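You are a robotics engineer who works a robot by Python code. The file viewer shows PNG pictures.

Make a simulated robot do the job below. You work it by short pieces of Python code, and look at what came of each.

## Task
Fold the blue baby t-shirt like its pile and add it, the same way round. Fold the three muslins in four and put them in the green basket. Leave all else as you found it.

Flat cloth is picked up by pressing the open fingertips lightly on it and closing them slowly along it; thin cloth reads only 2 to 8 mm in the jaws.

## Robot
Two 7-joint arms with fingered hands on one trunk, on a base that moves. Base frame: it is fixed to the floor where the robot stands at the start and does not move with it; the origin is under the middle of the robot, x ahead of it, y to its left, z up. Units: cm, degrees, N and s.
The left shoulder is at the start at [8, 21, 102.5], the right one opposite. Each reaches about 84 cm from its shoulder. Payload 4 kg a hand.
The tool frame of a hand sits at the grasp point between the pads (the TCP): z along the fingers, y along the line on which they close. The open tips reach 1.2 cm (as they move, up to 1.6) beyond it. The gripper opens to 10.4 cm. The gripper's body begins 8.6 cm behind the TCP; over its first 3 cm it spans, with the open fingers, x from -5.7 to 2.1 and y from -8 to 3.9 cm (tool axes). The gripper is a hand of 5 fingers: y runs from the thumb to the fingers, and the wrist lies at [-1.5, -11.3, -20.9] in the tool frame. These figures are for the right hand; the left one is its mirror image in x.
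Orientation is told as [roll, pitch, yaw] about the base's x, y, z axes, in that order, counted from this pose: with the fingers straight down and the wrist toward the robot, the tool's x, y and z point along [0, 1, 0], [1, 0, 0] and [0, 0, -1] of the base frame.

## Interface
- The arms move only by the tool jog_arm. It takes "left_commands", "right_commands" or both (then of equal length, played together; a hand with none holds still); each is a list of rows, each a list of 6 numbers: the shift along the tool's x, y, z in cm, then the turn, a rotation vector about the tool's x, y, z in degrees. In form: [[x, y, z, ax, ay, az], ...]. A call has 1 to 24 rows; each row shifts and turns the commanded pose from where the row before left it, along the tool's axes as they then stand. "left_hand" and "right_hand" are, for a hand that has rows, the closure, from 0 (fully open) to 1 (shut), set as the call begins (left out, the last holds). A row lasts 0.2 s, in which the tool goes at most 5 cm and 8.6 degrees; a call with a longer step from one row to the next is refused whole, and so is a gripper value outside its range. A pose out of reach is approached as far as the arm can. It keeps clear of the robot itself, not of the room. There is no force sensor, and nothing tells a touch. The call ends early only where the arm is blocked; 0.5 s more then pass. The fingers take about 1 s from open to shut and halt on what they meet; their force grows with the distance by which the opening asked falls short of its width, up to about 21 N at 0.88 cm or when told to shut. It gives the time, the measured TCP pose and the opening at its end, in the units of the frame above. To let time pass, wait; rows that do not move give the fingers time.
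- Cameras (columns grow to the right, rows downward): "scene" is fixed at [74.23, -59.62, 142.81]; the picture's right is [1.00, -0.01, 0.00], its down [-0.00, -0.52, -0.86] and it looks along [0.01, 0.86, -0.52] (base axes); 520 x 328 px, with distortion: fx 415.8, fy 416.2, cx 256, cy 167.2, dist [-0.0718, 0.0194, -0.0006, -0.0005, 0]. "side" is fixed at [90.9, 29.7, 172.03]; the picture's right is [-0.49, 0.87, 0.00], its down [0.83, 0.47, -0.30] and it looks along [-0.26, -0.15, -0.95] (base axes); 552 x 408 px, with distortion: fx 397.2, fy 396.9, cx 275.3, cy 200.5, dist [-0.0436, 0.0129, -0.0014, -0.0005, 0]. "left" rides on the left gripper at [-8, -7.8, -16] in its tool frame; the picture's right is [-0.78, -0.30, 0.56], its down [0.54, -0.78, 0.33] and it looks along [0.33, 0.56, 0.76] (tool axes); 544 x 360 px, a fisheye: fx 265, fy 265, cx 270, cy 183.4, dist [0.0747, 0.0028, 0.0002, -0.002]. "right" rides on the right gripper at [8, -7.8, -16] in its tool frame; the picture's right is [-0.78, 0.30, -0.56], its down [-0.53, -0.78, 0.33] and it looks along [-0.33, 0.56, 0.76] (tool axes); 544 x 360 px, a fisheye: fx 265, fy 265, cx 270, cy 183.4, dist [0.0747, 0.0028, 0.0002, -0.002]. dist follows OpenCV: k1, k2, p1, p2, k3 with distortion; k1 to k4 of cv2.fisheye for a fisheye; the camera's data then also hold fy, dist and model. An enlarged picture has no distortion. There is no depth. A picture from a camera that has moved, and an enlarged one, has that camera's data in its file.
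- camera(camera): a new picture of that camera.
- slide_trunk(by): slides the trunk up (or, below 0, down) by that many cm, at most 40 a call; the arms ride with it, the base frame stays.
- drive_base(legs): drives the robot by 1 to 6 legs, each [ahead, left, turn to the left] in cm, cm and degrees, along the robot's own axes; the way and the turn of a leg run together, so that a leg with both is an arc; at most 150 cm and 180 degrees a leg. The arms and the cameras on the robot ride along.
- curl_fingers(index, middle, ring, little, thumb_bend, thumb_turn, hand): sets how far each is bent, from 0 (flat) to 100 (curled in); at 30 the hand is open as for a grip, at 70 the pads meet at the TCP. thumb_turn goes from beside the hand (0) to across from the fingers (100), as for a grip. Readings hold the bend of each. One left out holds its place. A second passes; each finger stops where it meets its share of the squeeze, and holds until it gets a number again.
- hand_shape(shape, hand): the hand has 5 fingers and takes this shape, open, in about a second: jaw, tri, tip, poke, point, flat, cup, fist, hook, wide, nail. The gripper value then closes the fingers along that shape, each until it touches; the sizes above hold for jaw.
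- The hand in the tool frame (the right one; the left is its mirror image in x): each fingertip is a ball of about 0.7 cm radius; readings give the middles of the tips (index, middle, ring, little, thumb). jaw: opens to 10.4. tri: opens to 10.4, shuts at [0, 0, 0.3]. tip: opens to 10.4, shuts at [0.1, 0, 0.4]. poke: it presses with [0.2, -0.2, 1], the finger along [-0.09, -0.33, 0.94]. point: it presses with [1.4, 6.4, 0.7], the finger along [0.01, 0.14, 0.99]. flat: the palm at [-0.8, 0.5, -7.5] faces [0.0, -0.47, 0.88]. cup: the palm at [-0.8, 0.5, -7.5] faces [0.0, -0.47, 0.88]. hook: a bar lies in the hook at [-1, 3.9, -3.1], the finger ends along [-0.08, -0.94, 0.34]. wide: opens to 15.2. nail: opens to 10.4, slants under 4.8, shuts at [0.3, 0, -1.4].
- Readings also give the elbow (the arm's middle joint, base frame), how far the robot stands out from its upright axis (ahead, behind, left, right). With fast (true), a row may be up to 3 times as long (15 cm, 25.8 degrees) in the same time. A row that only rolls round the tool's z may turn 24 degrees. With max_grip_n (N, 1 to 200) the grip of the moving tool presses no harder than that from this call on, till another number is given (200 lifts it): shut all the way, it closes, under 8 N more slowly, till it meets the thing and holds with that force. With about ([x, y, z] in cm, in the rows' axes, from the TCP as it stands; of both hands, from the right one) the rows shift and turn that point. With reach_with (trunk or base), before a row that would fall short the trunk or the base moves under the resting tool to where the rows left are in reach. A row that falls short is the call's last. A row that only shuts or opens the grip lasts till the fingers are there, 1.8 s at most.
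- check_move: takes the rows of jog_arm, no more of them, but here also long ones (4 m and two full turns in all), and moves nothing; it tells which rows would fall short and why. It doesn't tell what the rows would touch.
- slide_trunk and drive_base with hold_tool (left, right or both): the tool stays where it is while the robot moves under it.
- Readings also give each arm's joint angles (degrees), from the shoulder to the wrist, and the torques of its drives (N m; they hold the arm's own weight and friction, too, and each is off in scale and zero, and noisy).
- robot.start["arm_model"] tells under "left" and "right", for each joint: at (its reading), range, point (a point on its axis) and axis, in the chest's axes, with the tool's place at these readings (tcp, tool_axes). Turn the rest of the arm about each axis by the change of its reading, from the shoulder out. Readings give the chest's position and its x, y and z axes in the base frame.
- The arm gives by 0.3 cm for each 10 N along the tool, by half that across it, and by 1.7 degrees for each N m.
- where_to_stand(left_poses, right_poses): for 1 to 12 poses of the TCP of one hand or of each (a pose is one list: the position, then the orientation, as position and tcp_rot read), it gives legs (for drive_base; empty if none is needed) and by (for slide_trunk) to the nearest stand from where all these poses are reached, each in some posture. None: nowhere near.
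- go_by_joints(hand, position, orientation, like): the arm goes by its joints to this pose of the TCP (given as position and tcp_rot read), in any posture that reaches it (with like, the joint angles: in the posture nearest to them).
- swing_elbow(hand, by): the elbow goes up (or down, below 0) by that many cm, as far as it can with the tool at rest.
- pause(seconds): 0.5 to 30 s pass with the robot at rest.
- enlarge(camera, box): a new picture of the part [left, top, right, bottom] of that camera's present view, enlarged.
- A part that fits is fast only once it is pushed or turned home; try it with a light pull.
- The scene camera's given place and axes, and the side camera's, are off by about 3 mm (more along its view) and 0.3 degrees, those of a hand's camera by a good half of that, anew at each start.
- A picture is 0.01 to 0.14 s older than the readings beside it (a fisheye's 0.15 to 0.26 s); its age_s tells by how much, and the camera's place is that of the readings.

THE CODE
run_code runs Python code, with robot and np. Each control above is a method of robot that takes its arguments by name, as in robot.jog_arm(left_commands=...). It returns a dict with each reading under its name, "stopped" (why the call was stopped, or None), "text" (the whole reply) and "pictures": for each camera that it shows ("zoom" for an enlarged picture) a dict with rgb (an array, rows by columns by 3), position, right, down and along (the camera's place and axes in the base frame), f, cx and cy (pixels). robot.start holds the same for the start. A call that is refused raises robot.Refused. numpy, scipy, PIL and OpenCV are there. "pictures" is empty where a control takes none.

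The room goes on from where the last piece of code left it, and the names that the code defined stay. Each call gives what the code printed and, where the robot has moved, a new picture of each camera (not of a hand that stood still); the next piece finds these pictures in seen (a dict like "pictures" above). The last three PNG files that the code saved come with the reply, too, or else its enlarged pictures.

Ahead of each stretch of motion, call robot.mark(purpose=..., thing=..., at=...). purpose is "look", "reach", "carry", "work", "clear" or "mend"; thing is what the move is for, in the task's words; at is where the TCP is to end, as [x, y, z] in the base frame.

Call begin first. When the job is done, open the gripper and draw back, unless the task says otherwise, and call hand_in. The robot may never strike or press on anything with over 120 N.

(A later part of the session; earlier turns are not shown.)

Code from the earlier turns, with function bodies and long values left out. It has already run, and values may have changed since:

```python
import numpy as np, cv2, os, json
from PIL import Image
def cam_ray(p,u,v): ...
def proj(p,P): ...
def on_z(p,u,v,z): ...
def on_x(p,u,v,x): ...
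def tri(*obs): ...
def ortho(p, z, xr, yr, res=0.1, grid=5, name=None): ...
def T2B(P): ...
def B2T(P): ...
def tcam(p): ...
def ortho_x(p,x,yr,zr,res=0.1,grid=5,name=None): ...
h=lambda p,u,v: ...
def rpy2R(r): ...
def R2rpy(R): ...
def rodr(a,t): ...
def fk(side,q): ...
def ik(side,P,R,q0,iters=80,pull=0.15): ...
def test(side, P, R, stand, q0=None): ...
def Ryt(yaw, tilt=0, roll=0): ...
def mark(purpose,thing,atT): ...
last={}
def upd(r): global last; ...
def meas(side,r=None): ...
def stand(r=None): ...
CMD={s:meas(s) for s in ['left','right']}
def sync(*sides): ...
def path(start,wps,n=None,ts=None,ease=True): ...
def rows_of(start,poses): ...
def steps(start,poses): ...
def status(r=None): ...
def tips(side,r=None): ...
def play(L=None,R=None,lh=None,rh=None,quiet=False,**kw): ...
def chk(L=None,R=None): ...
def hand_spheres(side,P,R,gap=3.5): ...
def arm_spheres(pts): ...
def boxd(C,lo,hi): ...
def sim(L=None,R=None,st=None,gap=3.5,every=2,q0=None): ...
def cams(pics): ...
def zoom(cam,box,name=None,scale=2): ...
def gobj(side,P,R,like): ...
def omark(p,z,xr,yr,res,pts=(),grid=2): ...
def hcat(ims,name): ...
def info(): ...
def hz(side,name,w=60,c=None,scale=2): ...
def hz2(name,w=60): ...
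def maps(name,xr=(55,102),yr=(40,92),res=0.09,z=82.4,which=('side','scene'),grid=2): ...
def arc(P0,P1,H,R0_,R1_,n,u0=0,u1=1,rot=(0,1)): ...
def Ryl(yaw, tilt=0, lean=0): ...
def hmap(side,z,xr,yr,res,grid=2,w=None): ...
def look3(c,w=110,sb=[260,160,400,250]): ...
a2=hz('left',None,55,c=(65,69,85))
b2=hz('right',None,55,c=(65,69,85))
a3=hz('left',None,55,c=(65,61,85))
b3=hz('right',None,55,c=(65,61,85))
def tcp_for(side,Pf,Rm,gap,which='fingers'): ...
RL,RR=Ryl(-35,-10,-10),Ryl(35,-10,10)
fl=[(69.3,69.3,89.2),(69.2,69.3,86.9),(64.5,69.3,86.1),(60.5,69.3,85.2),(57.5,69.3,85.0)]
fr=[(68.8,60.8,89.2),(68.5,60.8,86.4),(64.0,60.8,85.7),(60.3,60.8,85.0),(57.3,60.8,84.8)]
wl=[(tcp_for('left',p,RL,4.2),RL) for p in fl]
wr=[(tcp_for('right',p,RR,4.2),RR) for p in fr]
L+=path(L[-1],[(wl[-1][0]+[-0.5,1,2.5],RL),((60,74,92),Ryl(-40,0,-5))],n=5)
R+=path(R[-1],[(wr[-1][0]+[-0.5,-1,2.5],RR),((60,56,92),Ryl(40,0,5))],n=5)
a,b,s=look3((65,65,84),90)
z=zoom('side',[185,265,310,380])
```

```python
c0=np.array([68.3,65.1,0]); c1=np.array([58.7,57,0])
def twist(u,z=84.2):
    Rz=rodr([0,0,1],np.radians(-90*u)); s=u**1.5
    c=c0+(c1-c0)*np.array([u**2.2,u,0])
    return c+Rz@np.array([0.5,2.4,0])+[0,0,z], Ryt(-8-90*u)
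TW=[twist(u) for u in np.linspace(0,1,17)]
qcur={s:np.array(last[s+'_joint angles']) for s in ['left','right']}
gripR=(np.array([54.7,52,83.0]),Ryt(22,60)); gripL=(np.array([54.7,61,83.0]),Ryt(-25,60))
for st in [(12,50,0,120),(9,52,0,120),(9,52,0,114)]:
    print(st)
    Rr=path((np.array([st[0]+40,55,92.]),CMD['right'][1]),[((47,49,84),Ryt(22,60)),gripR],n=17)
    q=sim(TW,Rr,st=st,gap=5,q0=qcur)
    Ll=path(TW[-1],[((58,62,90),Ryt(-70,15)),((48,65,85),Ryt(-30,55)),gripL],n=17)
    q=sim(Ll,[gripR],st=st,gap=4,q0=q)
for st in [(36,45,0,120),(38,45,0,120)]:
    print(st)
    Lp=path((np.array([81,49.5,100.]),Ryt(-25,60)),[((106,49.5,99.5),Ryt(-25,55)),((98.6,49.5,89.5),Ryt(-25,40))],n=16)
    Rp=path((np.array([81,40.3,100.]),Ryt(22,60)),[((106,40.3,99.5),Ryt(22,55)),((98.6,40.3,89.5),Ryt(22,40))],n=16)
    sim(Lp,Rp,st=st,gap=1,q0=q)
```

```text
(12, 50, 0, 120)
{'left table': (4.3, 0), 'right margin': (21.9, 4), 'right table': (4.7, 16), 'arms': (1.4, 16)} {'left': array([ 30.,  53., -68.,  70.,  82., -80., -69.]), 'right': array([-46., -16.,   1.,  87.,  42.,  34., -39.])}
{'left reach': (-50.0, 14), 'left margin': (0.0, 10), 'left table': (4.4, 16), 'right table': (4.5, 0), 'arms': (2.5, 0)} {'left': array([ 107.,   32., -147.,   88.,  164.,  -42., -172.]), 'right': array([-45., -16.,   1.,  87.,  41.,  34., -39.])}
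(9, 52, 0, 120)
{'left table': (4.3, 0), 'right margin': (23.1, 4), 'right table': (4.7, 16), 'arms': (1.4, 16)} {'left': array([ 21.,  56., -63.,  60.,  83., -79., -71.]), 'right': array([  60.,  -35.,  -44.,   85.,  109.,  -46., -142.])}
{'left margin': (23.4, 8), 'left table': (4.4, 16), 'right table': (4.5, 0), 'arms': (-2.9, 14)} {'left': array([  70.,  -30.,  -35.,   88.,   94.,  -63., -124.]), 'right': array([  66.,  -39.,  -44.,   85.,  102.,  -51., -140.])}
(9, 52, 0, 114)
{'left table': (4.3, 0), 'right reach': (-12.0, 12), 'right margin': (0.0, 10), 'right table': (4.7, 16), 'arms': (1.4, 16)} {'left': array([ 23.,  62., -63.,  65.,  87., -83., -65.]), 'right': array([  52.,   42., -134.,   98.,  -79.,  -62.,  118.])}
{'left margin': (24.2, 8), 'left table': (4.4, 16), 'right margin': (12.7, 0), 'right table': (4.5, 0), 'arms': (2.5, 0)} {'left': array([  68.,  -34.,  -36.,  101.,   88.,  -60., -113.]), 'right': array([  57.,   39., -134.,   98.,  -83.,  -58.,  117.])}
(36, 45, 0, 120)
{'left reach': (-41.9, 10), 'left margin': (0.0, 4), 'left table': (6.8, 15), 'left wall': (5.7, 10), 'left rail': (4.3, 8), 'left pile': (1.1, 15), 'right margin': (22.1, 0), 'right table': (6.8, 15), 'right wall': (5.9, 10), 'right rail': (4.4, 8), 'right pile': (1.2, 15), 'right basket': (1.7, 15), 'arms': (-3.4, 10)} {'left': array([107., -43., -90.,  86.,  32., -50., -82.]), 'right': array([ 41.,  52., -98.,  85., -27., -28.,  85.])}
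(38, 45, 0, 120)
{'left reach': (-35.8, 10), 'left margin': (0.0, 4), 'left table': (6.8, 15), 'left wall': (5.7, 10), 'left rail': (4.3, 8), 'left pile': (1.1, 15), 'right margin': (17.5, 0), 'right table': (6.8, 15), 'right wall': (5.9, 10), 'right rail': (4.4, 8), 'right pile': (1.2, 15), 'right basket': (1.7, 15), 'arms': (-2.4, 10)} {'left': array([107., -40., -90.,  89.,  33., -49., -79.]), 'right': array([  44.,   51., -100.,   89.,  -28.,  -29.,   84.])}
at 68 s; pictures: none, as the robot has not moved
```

```python
def shift(poses,d): return [(p+np.array(d,float),r) for p,r in poses]
for st in [(3,52,0,120),(3,52,0,112),(0,52,0,112),(0,52,0,106)]:
    print(st)
    d=np.array([st[0]-20.4,st[1]-51.7,0])
    Rr=path((CMD['right'][0]+d,CMD['right'][1]),[((46,49,85),Ryt(22,55)),gripR],n=17)
    La=path((CMD['left'][0]+d,CMD['left'][1]),[TW[0]],n=8)
    q=sim(La+TW,Rr,st=st,gap=5,q0=qcur,every=1)
    Ll=path(TW[-1],[((58,62,90),Ryt(-70,15)),((48,65,85),Ryt(-30,55)),gripL],n=17)
    q=sim(Ll,[gripR],st=st,gap=4,q0=q,every=1)
    # lift and reach forward, relative to base
    Lp=path(gripL,[((62,56.5,98),Ryt(-25,60))],n=8); Rp=path(gripR,[((62,47.5,98),Ryt(22,60))],n=8)
    q=sim(Lp,Rp,st=st,gap=1,q0=q,every=1)
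    st2=(st[0]+33,45,0,st[3])
    Lp=path((np.array([95,49.5,98.]),Ryt(-25,60)),[((106,49.5,99.5),Ryt(-25,55)),((98.6,49.5,89.5),Ryt(-25,40))],n=16)
    Rp=path((np.array([95,40.3,98.]),Ryt(22,60)),[((106,40.3,99.5),Ryt(22,55)),((98.6,40.3,89.5),Ryt(22,40))],n=16)
    sim(Lp,Rp,st=st2,gap=1,q0=q,every=1)
```

```text
(3, 52, 0, 120)
{'left margin': (24.2, 0), 'left table': (4.3, 7), 'right margin': (24.3, 4), 'right table': (4.7, 24), 'arms': (1.4, 24)} {'left': array([ 10.,  63., -55.,  36.,  84., -80., -83.]), 'right': array([  78.,  -31.,  -60.,   78.,  104.,  -43., -139.])}
{'left table': (4.4, 16), 'right table': (4.5, 0), 'arms': (2.5, 0)} {'left': array([  71.,  -17.,  -51.,   81.,  105.,  -48., -124.]), 'right': array([  78.,  -31.,  -60.,   78.,  104.,  -43., -139.])}
{'left table': (3.6, 0), 'right margin': (4.3, 7), 'right table': (3.7, 0), 'arms': (3.2, 7)} {'left': array([ 55.,  31., -89.,  95., 111.,  12., -81.]), 'right': array([103., -28., -92.,  96.,  65., -35., -89.])}
{'left margin': (19.3, 15), 'left table': (6.8, 15), 'left wall': (5.5, 7), 'left rail': (4.1, 7), 'left pile': (1.1, 15), 'right reach': (-38.8, 7), 'right margin': (0.0, 0), 'right table': (6.8, 15), 'right wall': (5.6, 7), 'right rail': (4.2, 7), 'right pile': (1.2, 15), 'right basket': (2.8, 15), 'arms': (-2.6, 8)} {'left': array([  38.,   67., -112.,   84.,  145.,   30.,  -68.]), 'right': array([107., -43., -91.,  86.,  31., -45., -80.])}
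(3, 52, 0, 112)
{'left margin': (21.2, 0), 'left table': (4.3, 7), 'right margin': (7.5, 11), 'right table': (4.7, 24), 'arms': (1.4, 24)} {'left': array([ 14.,  71., -62.,  44.,  93., -84., -74.]), 'right': array([  60.,   30., -117.,   95.,  -87.,  -37.,  115.])}
{'left margin': (22.6, 10), 'left table': (4.4, 16), 'right table': (4.5, 0), 'arms': (2.5, 0)} {'left': array([  67.,  -19.,  -51.,   97.,   90.,  -43., -104.]), 'right': array([  61.,   29., -117.,   95.,  -88.,  -36.,  114.])}
{'left table': (3.6, 0), 'right table': (3.7, 0), 'arms': (3.2, 7)} {'left': array([ 27.,  18., -44., 105.,  24., -21.,  -9.]), 'right': array([ 48.,  46., -88., 105., -36., -30.,  78.])}
{'left table': (-2.5, 15), 'left wall': (5.5, 7), 'left rail': (4.1, 7), 'left pile': (1.1, 15), 'right table': (4.3, 0), 'right wall': (5.6, 7), 'right rail': (4.2, 7), 'right pile': (1.2, 15), 'right basket': (1.7, 15), 'arms': (2.0, 15)} {'left': array([ 22.,  27., -42.,  93.,  21., -36.,  -1.]), 'right': array([ 41.,  58., -90.,  94.,  -5., -34.,  66.])}
(0, 52, 0, 112)
{'left margin': (21.4, 0), 'left table': (4.3, 7), 'right margin': (13.9, 11), 'right table': (4.7, 24), 'arms': (1.4, 24)} {'left': array([  6.,  74., -55.,  29.,  89., -86., -82.]), 'right': array([  56.,   25., -105.,   90.,  -92.,  -29.,  117.])}
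{'left table': (4.4, 16), 'right table': (4.5, 0), 'arms': (2.5, 0)} {'left': array([  68.,   -9.,  -60.,   93.,   98.,  -34., -104.]), 'right': array([  57.,   24., -104.,   90.,  -94.,  -27.,  117.])}
{'left table': (3.6, 0), 'right table': (3.7, 0), 'arms': (3.2, 7)} {'left': array([ 19.,  22., -35.,  98.,  30., -20., -14.]), 'right': array([ 43.,  47., -82.,  99., -35., -26.,  78.])}
{'left table': (-1.5, 15), 'left wall': (5.5, 7), 'left rail': (4.1, 7), 'left pile': (1.1, 15), 'right table': (4.5, 0), 'right wall': (5.6, 7), 'right rail': (4.2, 7), 'right pile': (1.2, 15), 'right basket': (1.7, 15), 'arms': (2.0, 15)} {'left': array([ 15.,  31., -33.,  86.,  24., -35.,  -6.]), 'right': array([ 37.,  61., -89.,  87.,  -3., -30.,  68.])}
(0, 52, 0, 106)
{'left margin': (19.5, 0), 'left table': (4.3, 7), 'right margin': (12.2, 6), 'right table': (4.7, 24), 'arms': (1.4, 24)} {'left': array([  8.,  81., -59.,  31.,  95., -89., -77.]), 'right': array([ 56.,  18., -94., 100., -70., -18.,  85.])}
{'left table': (4.4, 16), 'right table': (4.5, 0), 'arms': (2.5, 0)} {'left': array([ 66.,  -5., -63., 103.,  81., -29., -81.]), 'right': array([ 57.,   9., -87., 100., -63., -10.,  70.])}
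{'left table': (3.6, 0), 'right table': (3.7, 0), 'arms': (3.2, 7)} {'left': array([ 20.,  31., -36., 102.,  20., -29.,   2.]), 'right': array([ 40.,  53., -76., 103., -16., -32.,  65.])}
{'left table': (-5.5, 1), 'left wall': (5.5, 7), 'left rail': (4.1, 7), 'left pile': (1.1, 15), 'right table': (1.1, 0), 'right wall': (5.6, 7), 'right rail': (4.2, 7), 'right pile': (1.2, 15), 'right basket': (0.5, 2), 'arms': (2.0, 15)} {'left': array([ 19.,  40., -40.,  90.,  23., -42.,   4.]), 'right': array([ 36.,  66., -83.,  91.,  10., -36.,  57.])}
at 68 s; pictures: none, as the robot has not moved
```

```python
mark('reach','blue baby t-shirt',TW[0][0])
r=upd(robot.drive_base(legs=[[-19,0,0]],hold_tool='left')); print(r['stopped'])
r=upd(robot.slide_trunk(by=-9,hold_tool='left')); print(r['stopped'])
sync(); status()
P0,R0w=TW[0]
La=path(CMD['left'],[(P0+[-1,0.8,5.5],R0w),(P0+[0,0,0.5],R0w)],n=10,ts=[0.6,1])
Rr=path(CMD['right'],[((45,48,84),Ryt(24,55))],n=10)
print(steps(CMD['right'],Rr)); sim(La,Rr,gap=8); chk(La,Rr)
```

```text
None
None
t 74.0 stopped None stand [  1.6  51.7   0.3 110.9]
 left: P [60.25 74.15 92.12] rpy [ -3.7  -3.3 -39.4] err [0. 0. 0.] 0.0 gap 4.18 q [ 42.  63. -46.  77.  68. -84. -21.] elb [27.3 91.3 96.2]
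 right: P [41.23 56.06 83.11] rpy [ 3.8 -3.2 40.1] err [0. 0. 0.] 0.0 gap 4.21 q [ 19.  31. -63. 114.  24. -85.  20.] elb [22.9 24.2 85.1]
(np.float64(1.14), np.float64(6.97))
{'left table': (4.8, 9), 'right margin': (23.1, 4)} {'left': array([ 25.,  66., -61.,  64.,  42., -68.,  21.]), 'right': array([  -4.,  -25.,  -12.,  115.,   96.,   -9., -101.])}
every row is in reach
left fingertips at the last pose, as now bent (base frame): [[94.8, 23.2, 84.2], [95.9, 24.6, 84.2], [96.9, 25.9, 84.5], [98.0, 27.0, 85.8], [90.7, 27.1, 84.3]]
right fingertips at the last pose, as now bent (base frame): [[64.7, 20.3, 86.0], [64.5, 18.6, 86.0], [64.0, 17.1, 86.2], [63.0, 15.6, 87.1], [61.3, 20.0, 81.4]]
at 74 s; pictures: scene, right, side
```

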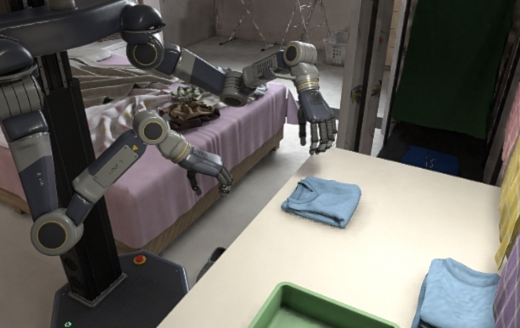

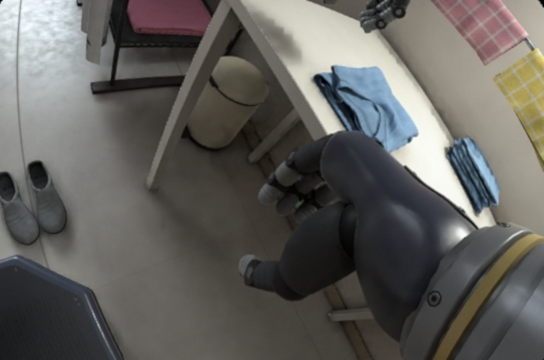

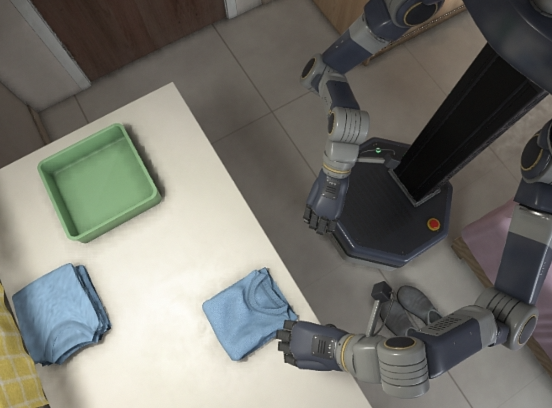

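```python
La=path(CMD['left'],[(P0+[-1,0.8,5.5],R0w),(P0+[0,0,0.3],R0w)],n=9,ts=[0.6,1])
play(La,None,lh=0.2); info()
hz('left','a.png',130); zoom('scene',[260,160,400,250],'b.png');
```

```text
t 76.2 stopped None stand [  1.6  51.7   0.3 110.9]
 left: P [68.66 67.49 84.27] rpy [ 0.2 -0.1 -8.2] err [-0.14 -0.01 -0.23] 0.3 gap 8.22 q [ 23.  63. -55.  64.  37. -70.  19.] elb [32.3 84.6 96.5]
 right: P [41.22 56.03 83.08] rpy [ 3.8 -3.2 40.1] err [-0.01 -0.03 -0.03] 0.0 gap 4.21 q [ 19.  31. -63. 114.  24. -85.  20.] elb [22.9 24.2 85.1]
left tips [[73.44 66.21 83.87] [73.59 67.89 83.87] [73.89 69.53 84.27] [63.69 68.26 83.94]] bend [38.0, 38.0, 38.0, 38.0, 38.0, 99.0] tq [1.03, 14.1, 4.46, 4.14, -0.43, 0.95, 0.01]
right tips [[42.97 58.31 82.88] [44.09 57.   82.82] [45.14 55.79 83.02] [39.06 54.19 82.59]] bend [54.0, 54.0, 54.0, 54.0, 53.0, 100.0] tq [-0.46, 5.88, 2.06, 3.96, -0.25, 0.92, 0.06]
at 76 s; pictures: scene, left, side, a.png, b.png
```

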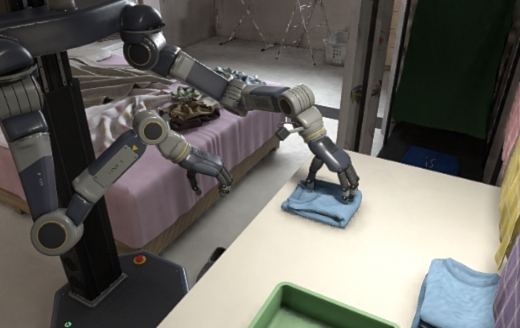

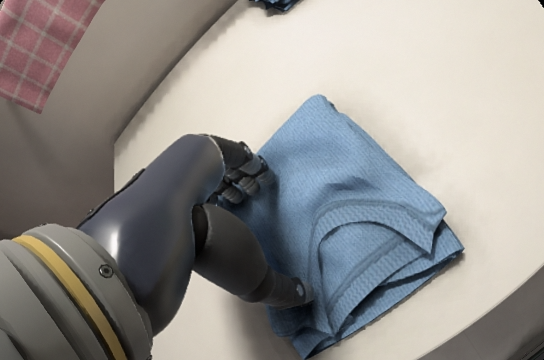

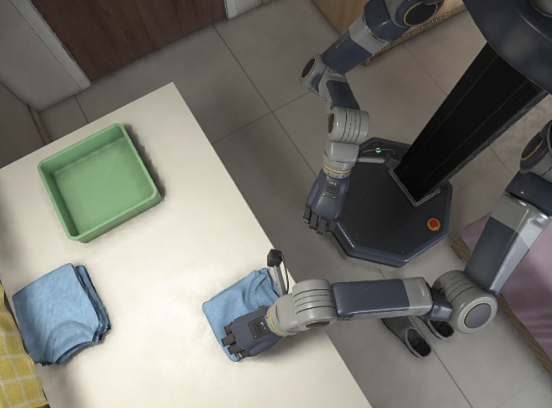

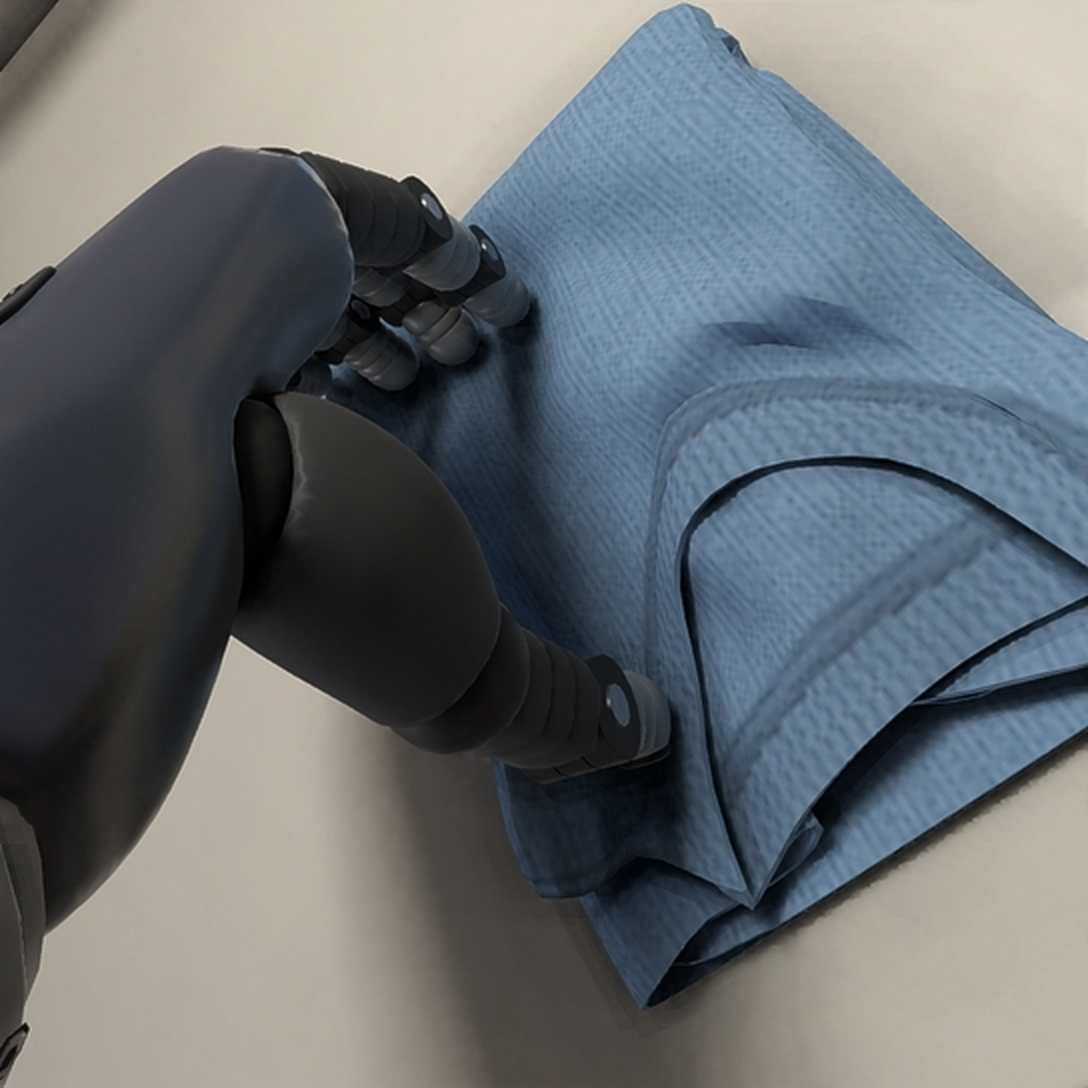

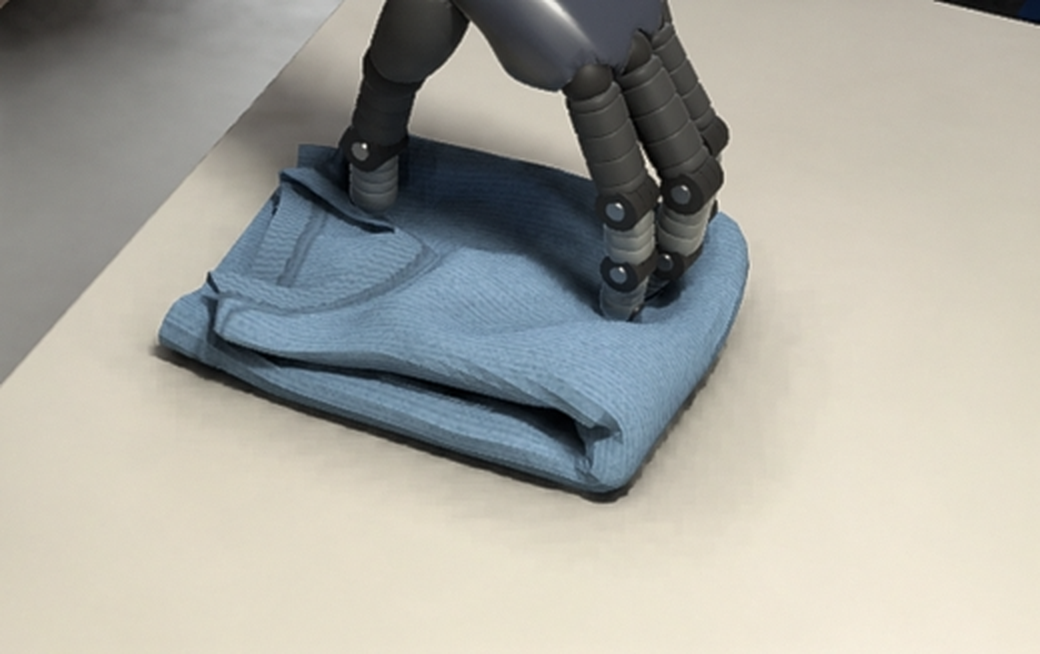

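```python
sync('left')
us=np.linspace(0,1,17); us=0.6*us+0.4*(0.5-0.5*np.cos(np.pi*us))
TW=[twist(u,83.9) for u in us]
mark('carry','blue baby t-shirt',TW[-1][0])
play(TW[:7],None); info()
hz('left','a.png',130); zoom('scene',[260,160,400,250],'b.png');
```

```text
t 78.1 stopped None stand [  1.6  51.7   0.3 110.9]
 left: P [69.23 63.91 84.03] rpy [  0.1  -0.2 -39.3] err [ 0.19 -0.15  0.13] 0.2 gap 8.34 q [ 19.  66. -51.  52.  59. -67. -22.] elb [33.9 83.2 97.6]
 right: P [41.22 56.03 83.07] rpy [ 3.8 -3.2 40.1] err [-0.01 -0.03 -0.04] 0.0 gap 4.21 q [ 19.  31. -63. 114.  24. -85.  20.] elb [22.9 24.2 85.1]
left tips [[72.66 60.41 83.72] [73.75 61.64 83.58] [74.93 62.92 83.91] [65.37 67.14 83.69]] bend [38.0, 38.0, 37.0, 38.0, 39.0, 98.0] tq [0.07, 13.99, 3.9, 4.14, 0.22, 0.66, -0.01]
right tips [[42.97 58.31 82.87] [44.09 57.   82.81] [45.14 55.79 83.01] [39.06 54.19 82.58]] bend [54.0, 54.0, 54.0, 54.0, 53.0, 100.0] tq [-0.56, 5.34, 2.46, 3.84, -0.25, 0.86, 0.03]
at 78 s; pictures: scene, left, side, a.png, b.png
```

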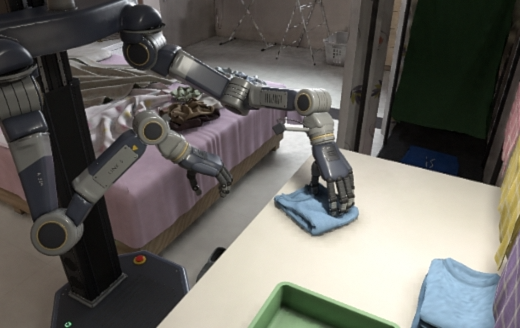

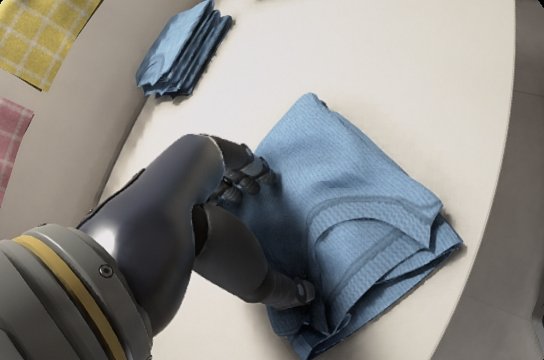

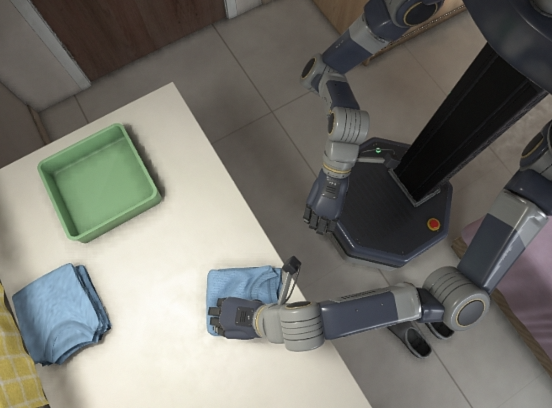

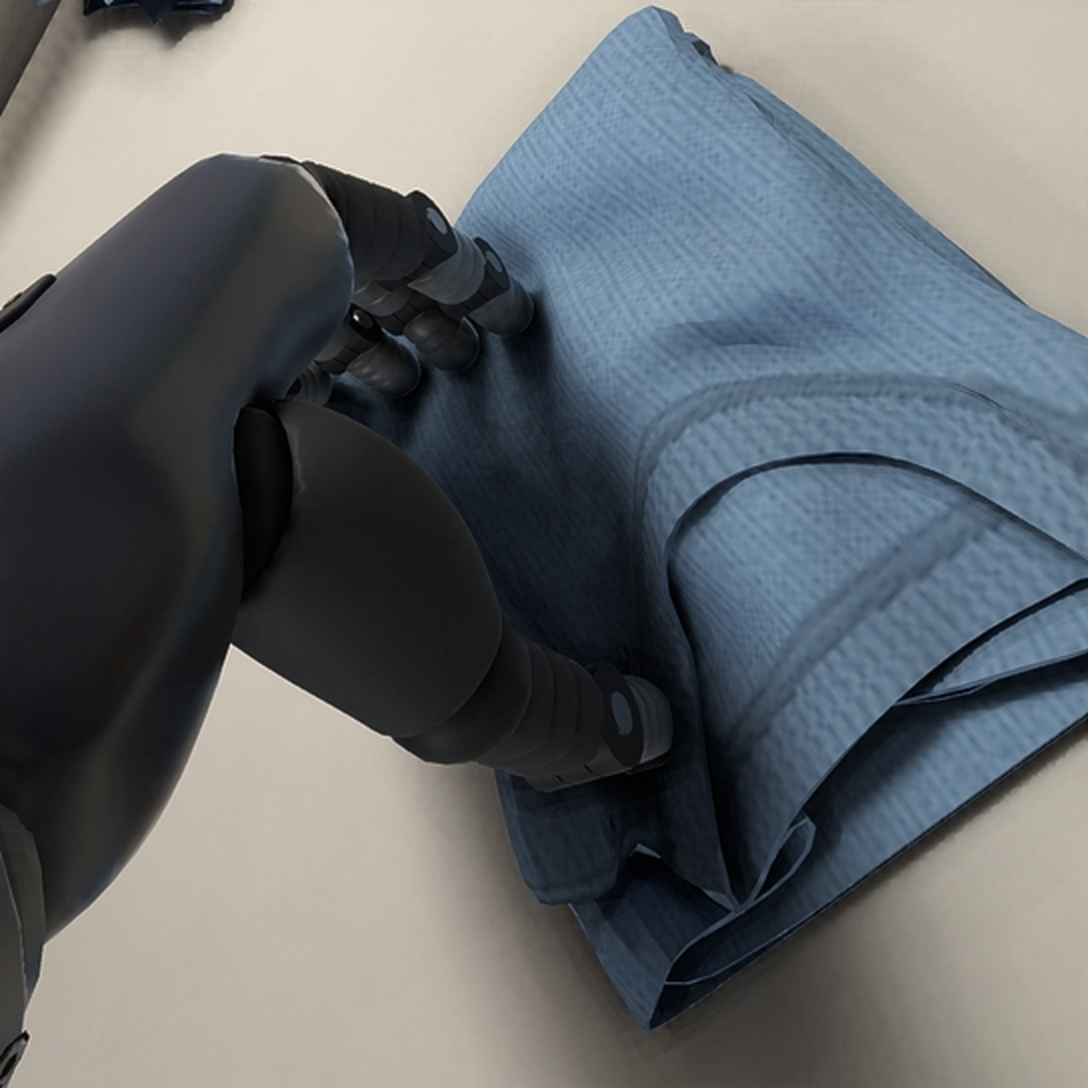

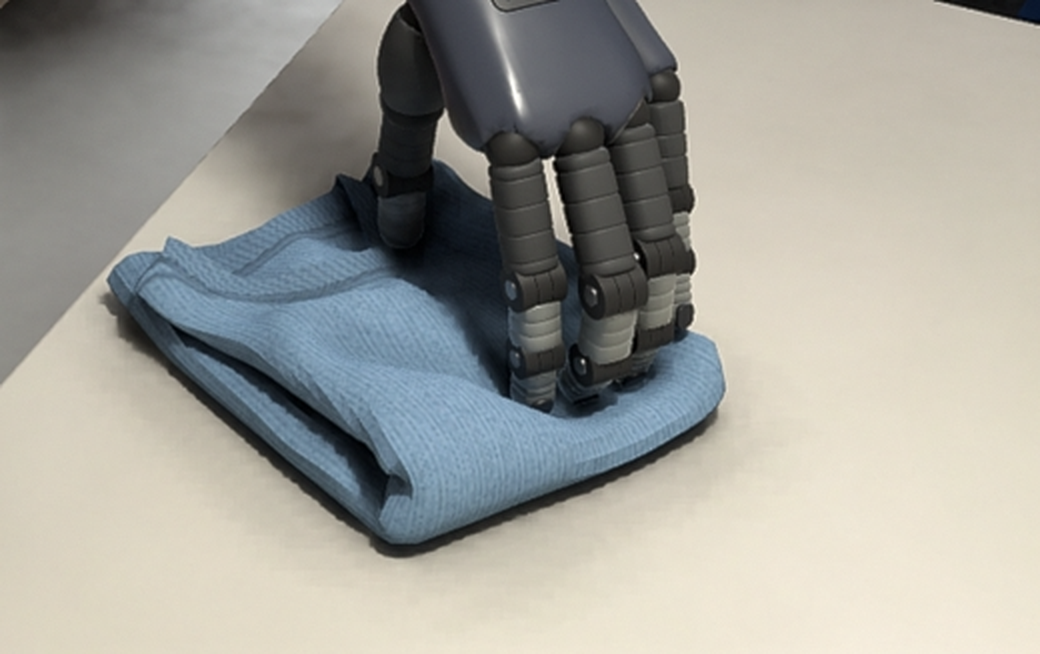

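```python
for tgt in [((47.5,50,82.5),Ryt(24,50)),((48,49.5,82.8),Ryt(30,50))]:
    Rr=path(CMD['right'],[tgt],n=10)
    print(steps(CMD['right'],Rr)); q=sim(TW[7:],Rr,gap=5,every=1); chk(TW[7:],Rr)
    sim(TW[-1:],path(Rr[-1],[((54.5,52,82.8),Ryt(24,58))],n=5),gap=4,q0=q,every=1)
```

```text
(np.float64(1.11), np.float64(6.37))
{'left table': (4.0, 0)} {'left': array([ 10.,  72., -55.,  37.,  88., -87., -77.]), 'right': array([ 15., -20., -30., 111.,  49., -13., -59.])}
every row is in reach
left fingertips at the last pose, as now bent (base frame): [[77.6, 16.0, 83.6], [78.9, 14.9, 83.6], [80.2, 13.8, 83.9], [81.5, 13.0, 85.5], [84.0, 23.4, 83.7]]
right fingertips at the last pose, as now bent (base frame): [[68.0, 20.8, 84.3], [67.8, 19.1, 84.3], [67.4, 17.6, 84.6], [66.4, 16.1, 85.5], [64.2, 20.6, 80.0]]
{'left table': (4.0, 0), 'right table': (4.7, 4), 'arms': (2.0, 4)} {'left': array([ 11.,  74., -61.,  37.,  93., -85., -77.]), 'right': array([-68.,  -5.,  42.,  96.,  48.,   4., -45.])}
(np.float64(1.2), np.float64(6.15))
{'left table': (4.0, 0), 'arms': (7.5, 9)} {'left': array([ 10.,  72., -55.,  37.,  88., -87., -77.]), 'right': array([ 32., -20., -37., 111.,  64., -29., -75.])}
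every row is in reach
left fingertips at the last pose, as now bent (base frame): [[77.6, 16.0, 83.6], [78.9, 14.9, 83.6], [80.2, 13.8, 83.9], [81.5, 13.0, 85.5], [84.0, 23.4, 83.7]]
right fingertips at the last pose, as now bent (base frame): [[68.1, 20.4, 84.6], [68.2, 18.7, 84.6], [67.9, 17.1, 84.9], [67.1, 15.5, 85.8], [64.4, 19.7, 80.3]]
{'left table': (4.0, 0), 'right table': (4.7, 4), 'arms': (2.0, 4)} {'left': array([ 11.,  74., -61.,  37.,  93., -85., -77.]), 'right': array([  38.,   -7.,  -55.,   96.,  110.,   -7., -115.])}
at 78 s; pictures: scene, side
```

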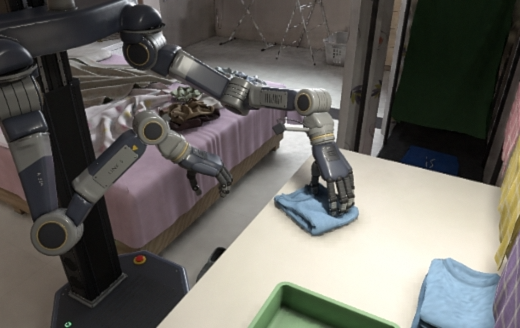

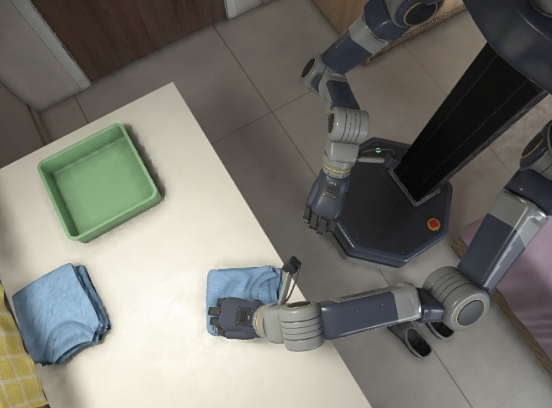

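```python
play(TW[7:],None); info()
hz('left','a.png',130,c=(57,57,83)); zoom('scene',[225,180,365,280],'b.png')
z=zoom('side',[195,230,310,330]); Image.fromarray(omark(z,83.4,(46,72),(44,72),0.04,tips('left'))).save('c.png')
```

```text
t 80.6 stopped None stand [  1.6  51.8   0.3 111.1]
 left: P [61.26 56.52 83.83] rpy [  0.2   0.  -98. ] err [ 0.16  0.02 -0.07] 0.2 gap 7.57 q [  8.  71. -49.  38.  82. -89. -77.] elb [36.1 78.5 99.8]
 right: P [41.22 56.01 83.06] rpy [ 3.8 -3.2 40.1] err [-0.01 -0.05 -0.05] 0.0 gap 4.21 q [ 20.  31. -63. 114.  23. -85.  20.] elb [22.8 24.3 85. ]
left tips [[60.16 52.47 83.34] [61.71 52.09 83.4 ] [63.43 52.38 83.86] [62.   61.06 83.53]] bend [43.0, 43.0, 47.0, 47.0, 40.0, 99.0] tq [-0.25, 15.41, 3.54, 3.63, 0.56, 0.04, 0.03]
right tips [[42.97 58.29 82.86] [44.09 56.98 82.8 ] [45.14 55.76 83.  ] [39.07 54.17 82.57]] bend [54.0, 54.0, 54.0, 54.0, 53.0, 100.0] tq [-0.36, 5.47, 1.8, 4.0, -0.22, 0.91, 0.04]
at 81 s; pictures: scene, left, side, a.png, b.png, c.png
```

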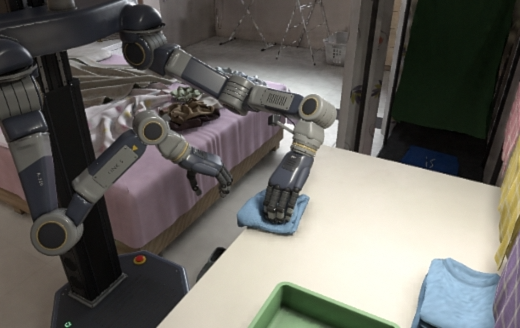

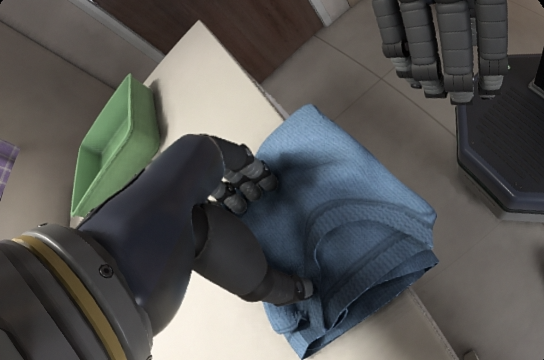

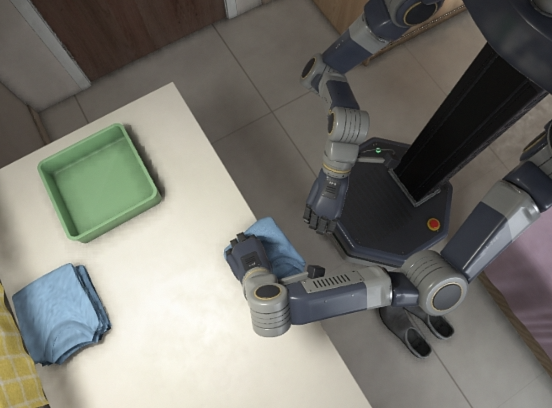

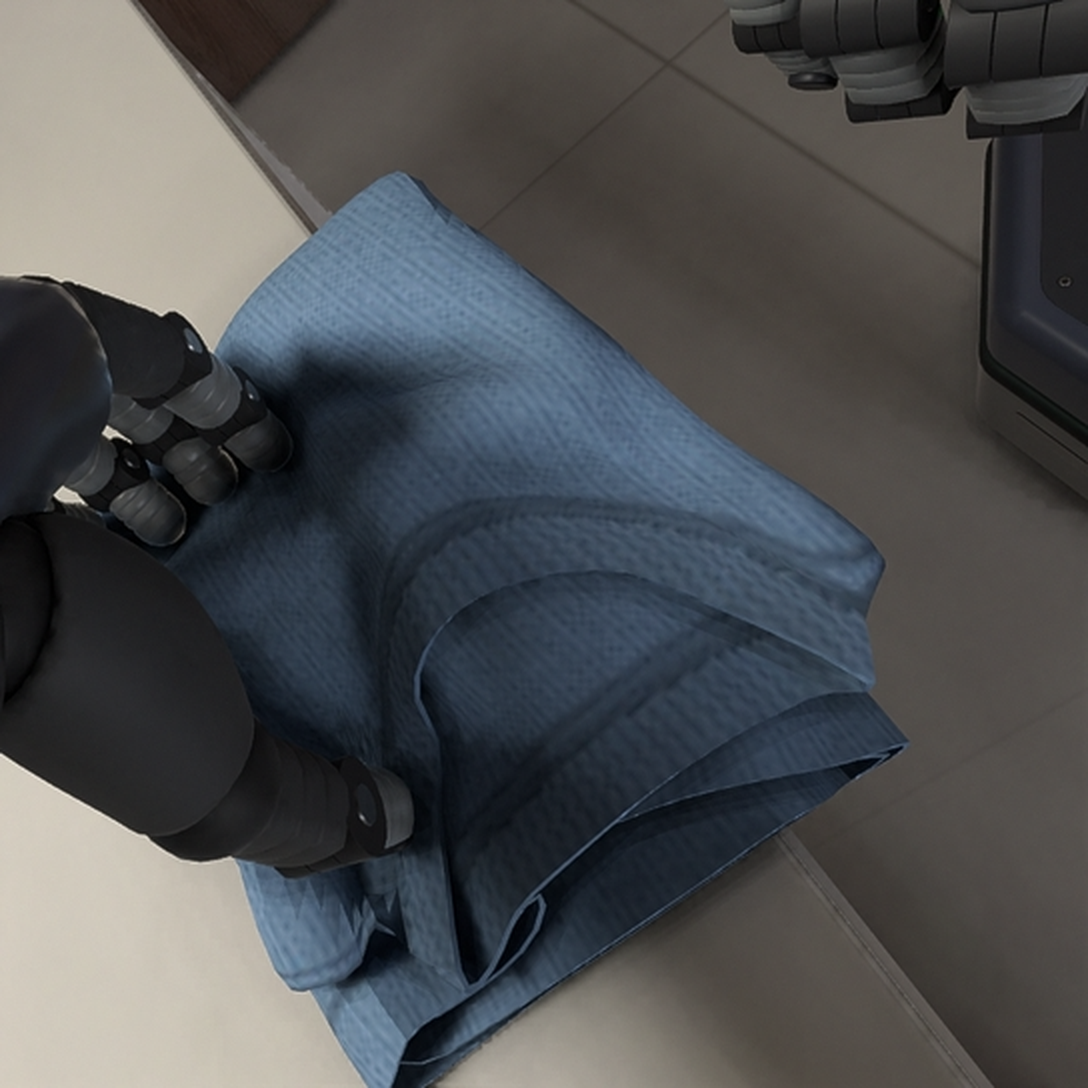

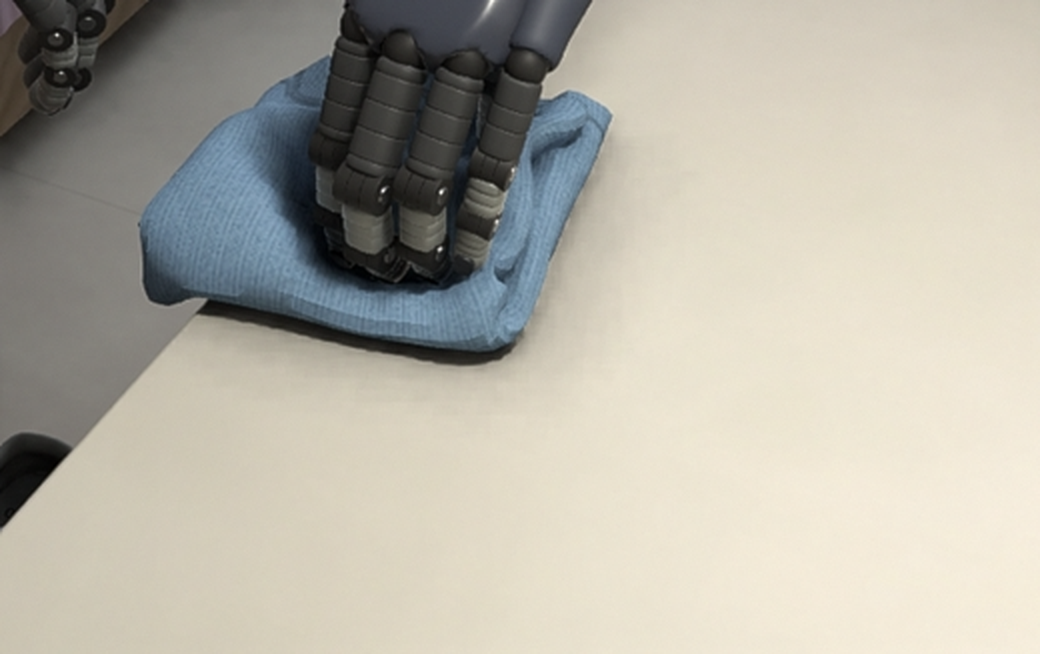

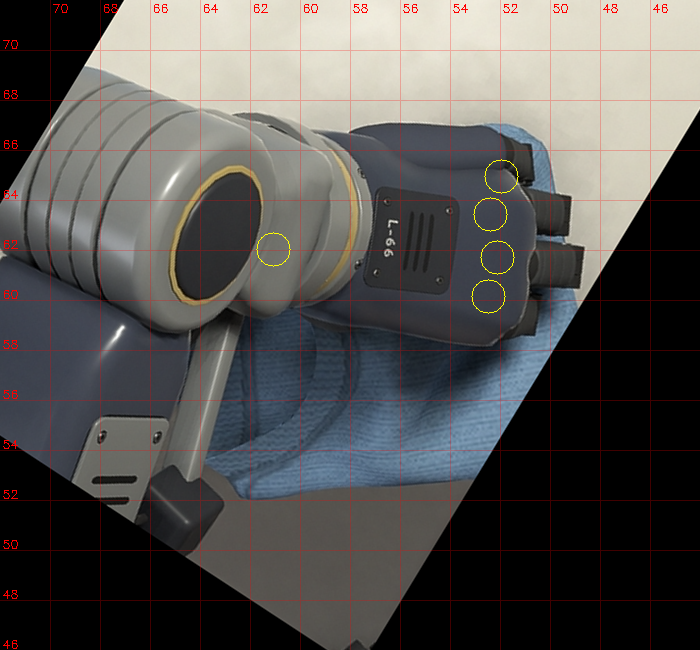

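```python
z=zoom('side',[215,205,320,300]); al=hz('left',None,140,c=(56,57,83))
hcat([omark(z,83.4,(48,70),(44,70),0.045,tips('left')),omark(al,83.4,(48,70),(44,70),0.045,tips('left'))],'c.png')
ar=hz('right','a.png',70,c=(54,57,83))
Image.fromarray(al['rgb']).save('b.png')
```

```text
at 81 s; pictures: c.png, a.png, b.png
```

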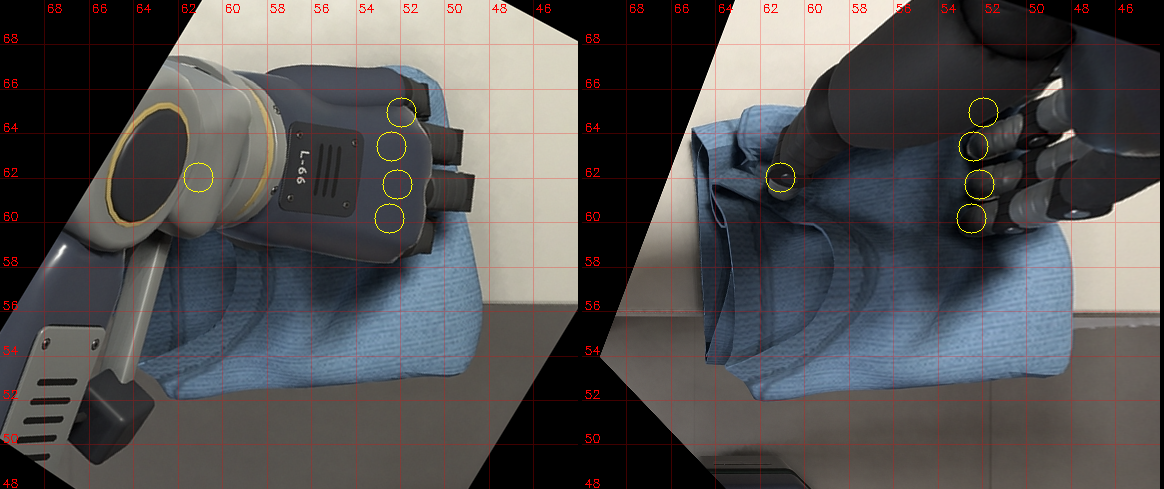

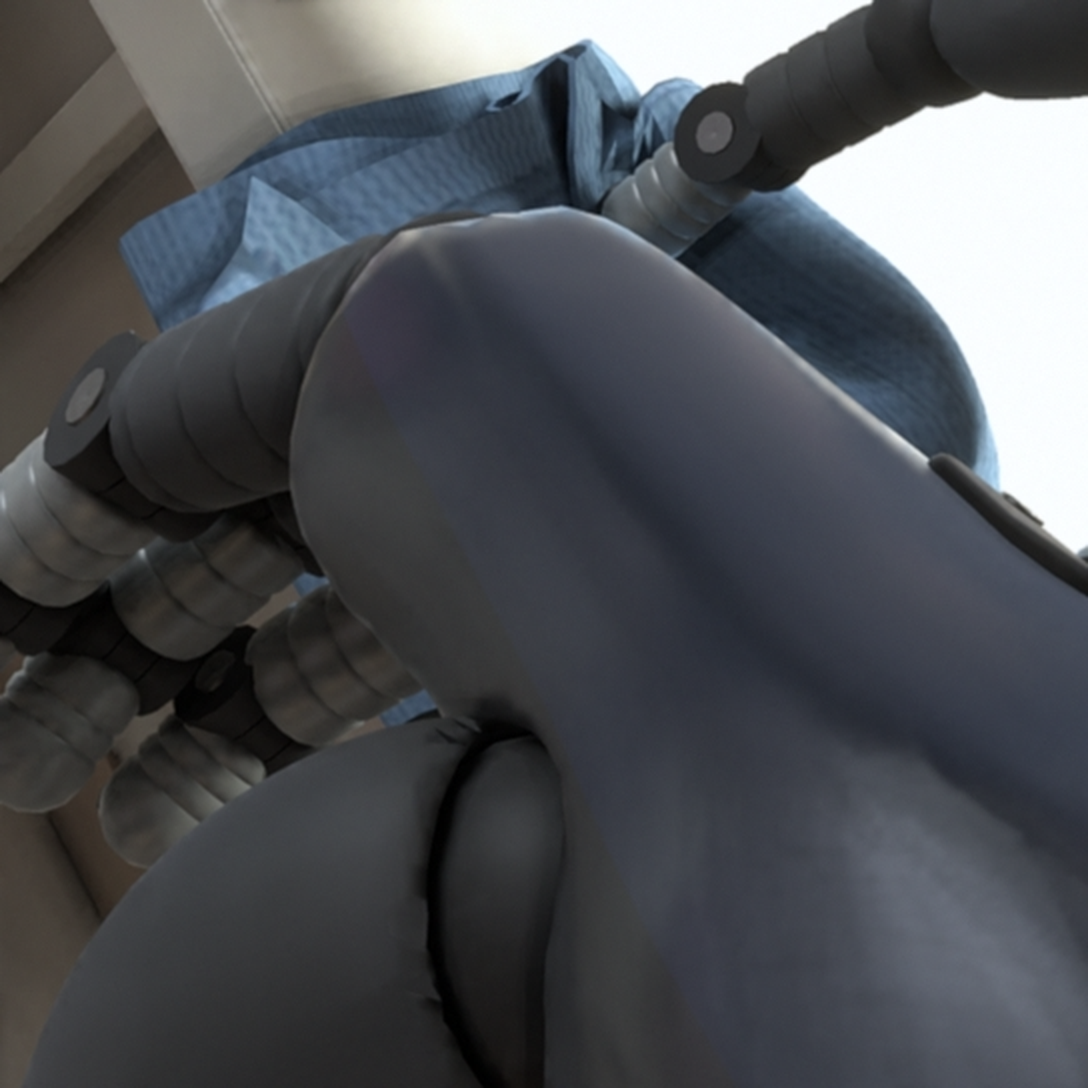

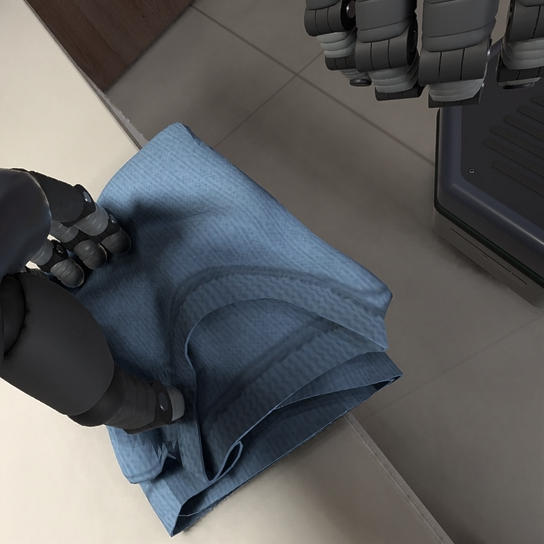

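```python
Pl,Rl=CMD['left']
L=path(CMD['left'],[(Pl+[-1.6,0,0.05],Rl)],n=4)
RRg=Ryt(22,64)
R=path(CMD['right'],[((46,49.3,83.2),Ryt(25,52)),((49,50.2,83.1),RRg)],n=11,ts=[0.75,1])
print(steps(CMD['right'],R)); sim(L,R,gap=6.2,every=1); chk(L,R)
mark('reach','blue baby t-shirt',(54.4,51.8,82.9))
play(L,R,rh=0.4)
ar=hz('right','a.png',110,c=(53,54,83)); zoom('scene',[200,180,340,280],'b.png')
al=hz('left',None,140,c=(54,57,83)); z=zoom('side',[215,205,320,300])
hcat([omark(z,83.0,(46,68),(44,70),0.045,tips('right')),omark(al,83.0,(46,68),(44,70),0.045,tips('right'))],'c.png')
```

```text
(np.float64(1.35), np.float64(8.02))
{'left table': (4.0, 0), 'right margin': (22.8, 3), 'arms': (4.9, 10)} {'left': array([ 14.,  73., -64.,  45.,  95., -84., -74.]), 'right': array([  44.,  -27.,  -45.,  100.,  114.,  -29., -133.])}
every row is in reach
left fingertips at the last pose, as now bent (base frame): [[76.6, 17.2, 83.7], [77.9, 16.1, 83.7], [79.5, 15.6, 84.1], [80.6, 14.4, 85.3], [82.4, 23.9, 83.8]]
right fingertips at the last pose, as now bent (base frame): [[68.9, 20.3, 85.4], [68.7, 18.6, 85.4], [68.1, 17.0, 85.6], [67.0, 15.6, 86.3], [66.3, 20.0, 80.3]]
t 83.6 stopped None stand [  1.5  51.8   0.3 111.1]
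 left: P [59.65 56.5  84.06] rpy [  0.1   0.  -98. ] err [0.15 0.   0.11] 0.1 gap 7.57 q [ 11.  68. -49.  45.  81. -90. -73.] elb [35.6 79.7 98.7]
 right: P [49.17 50.24 82.88] rpy [  0.7 -63.9  21.2] err [ 0.17  0.04 -0.22] 0.4 gap 6.03 q [  34.  -24.  -41.  100.  125.  -24. -139.] elb [-2.5 37.2 84.3]
at 84 s; pictures: scene, right, left, side, a.png, b.png, c.png
```

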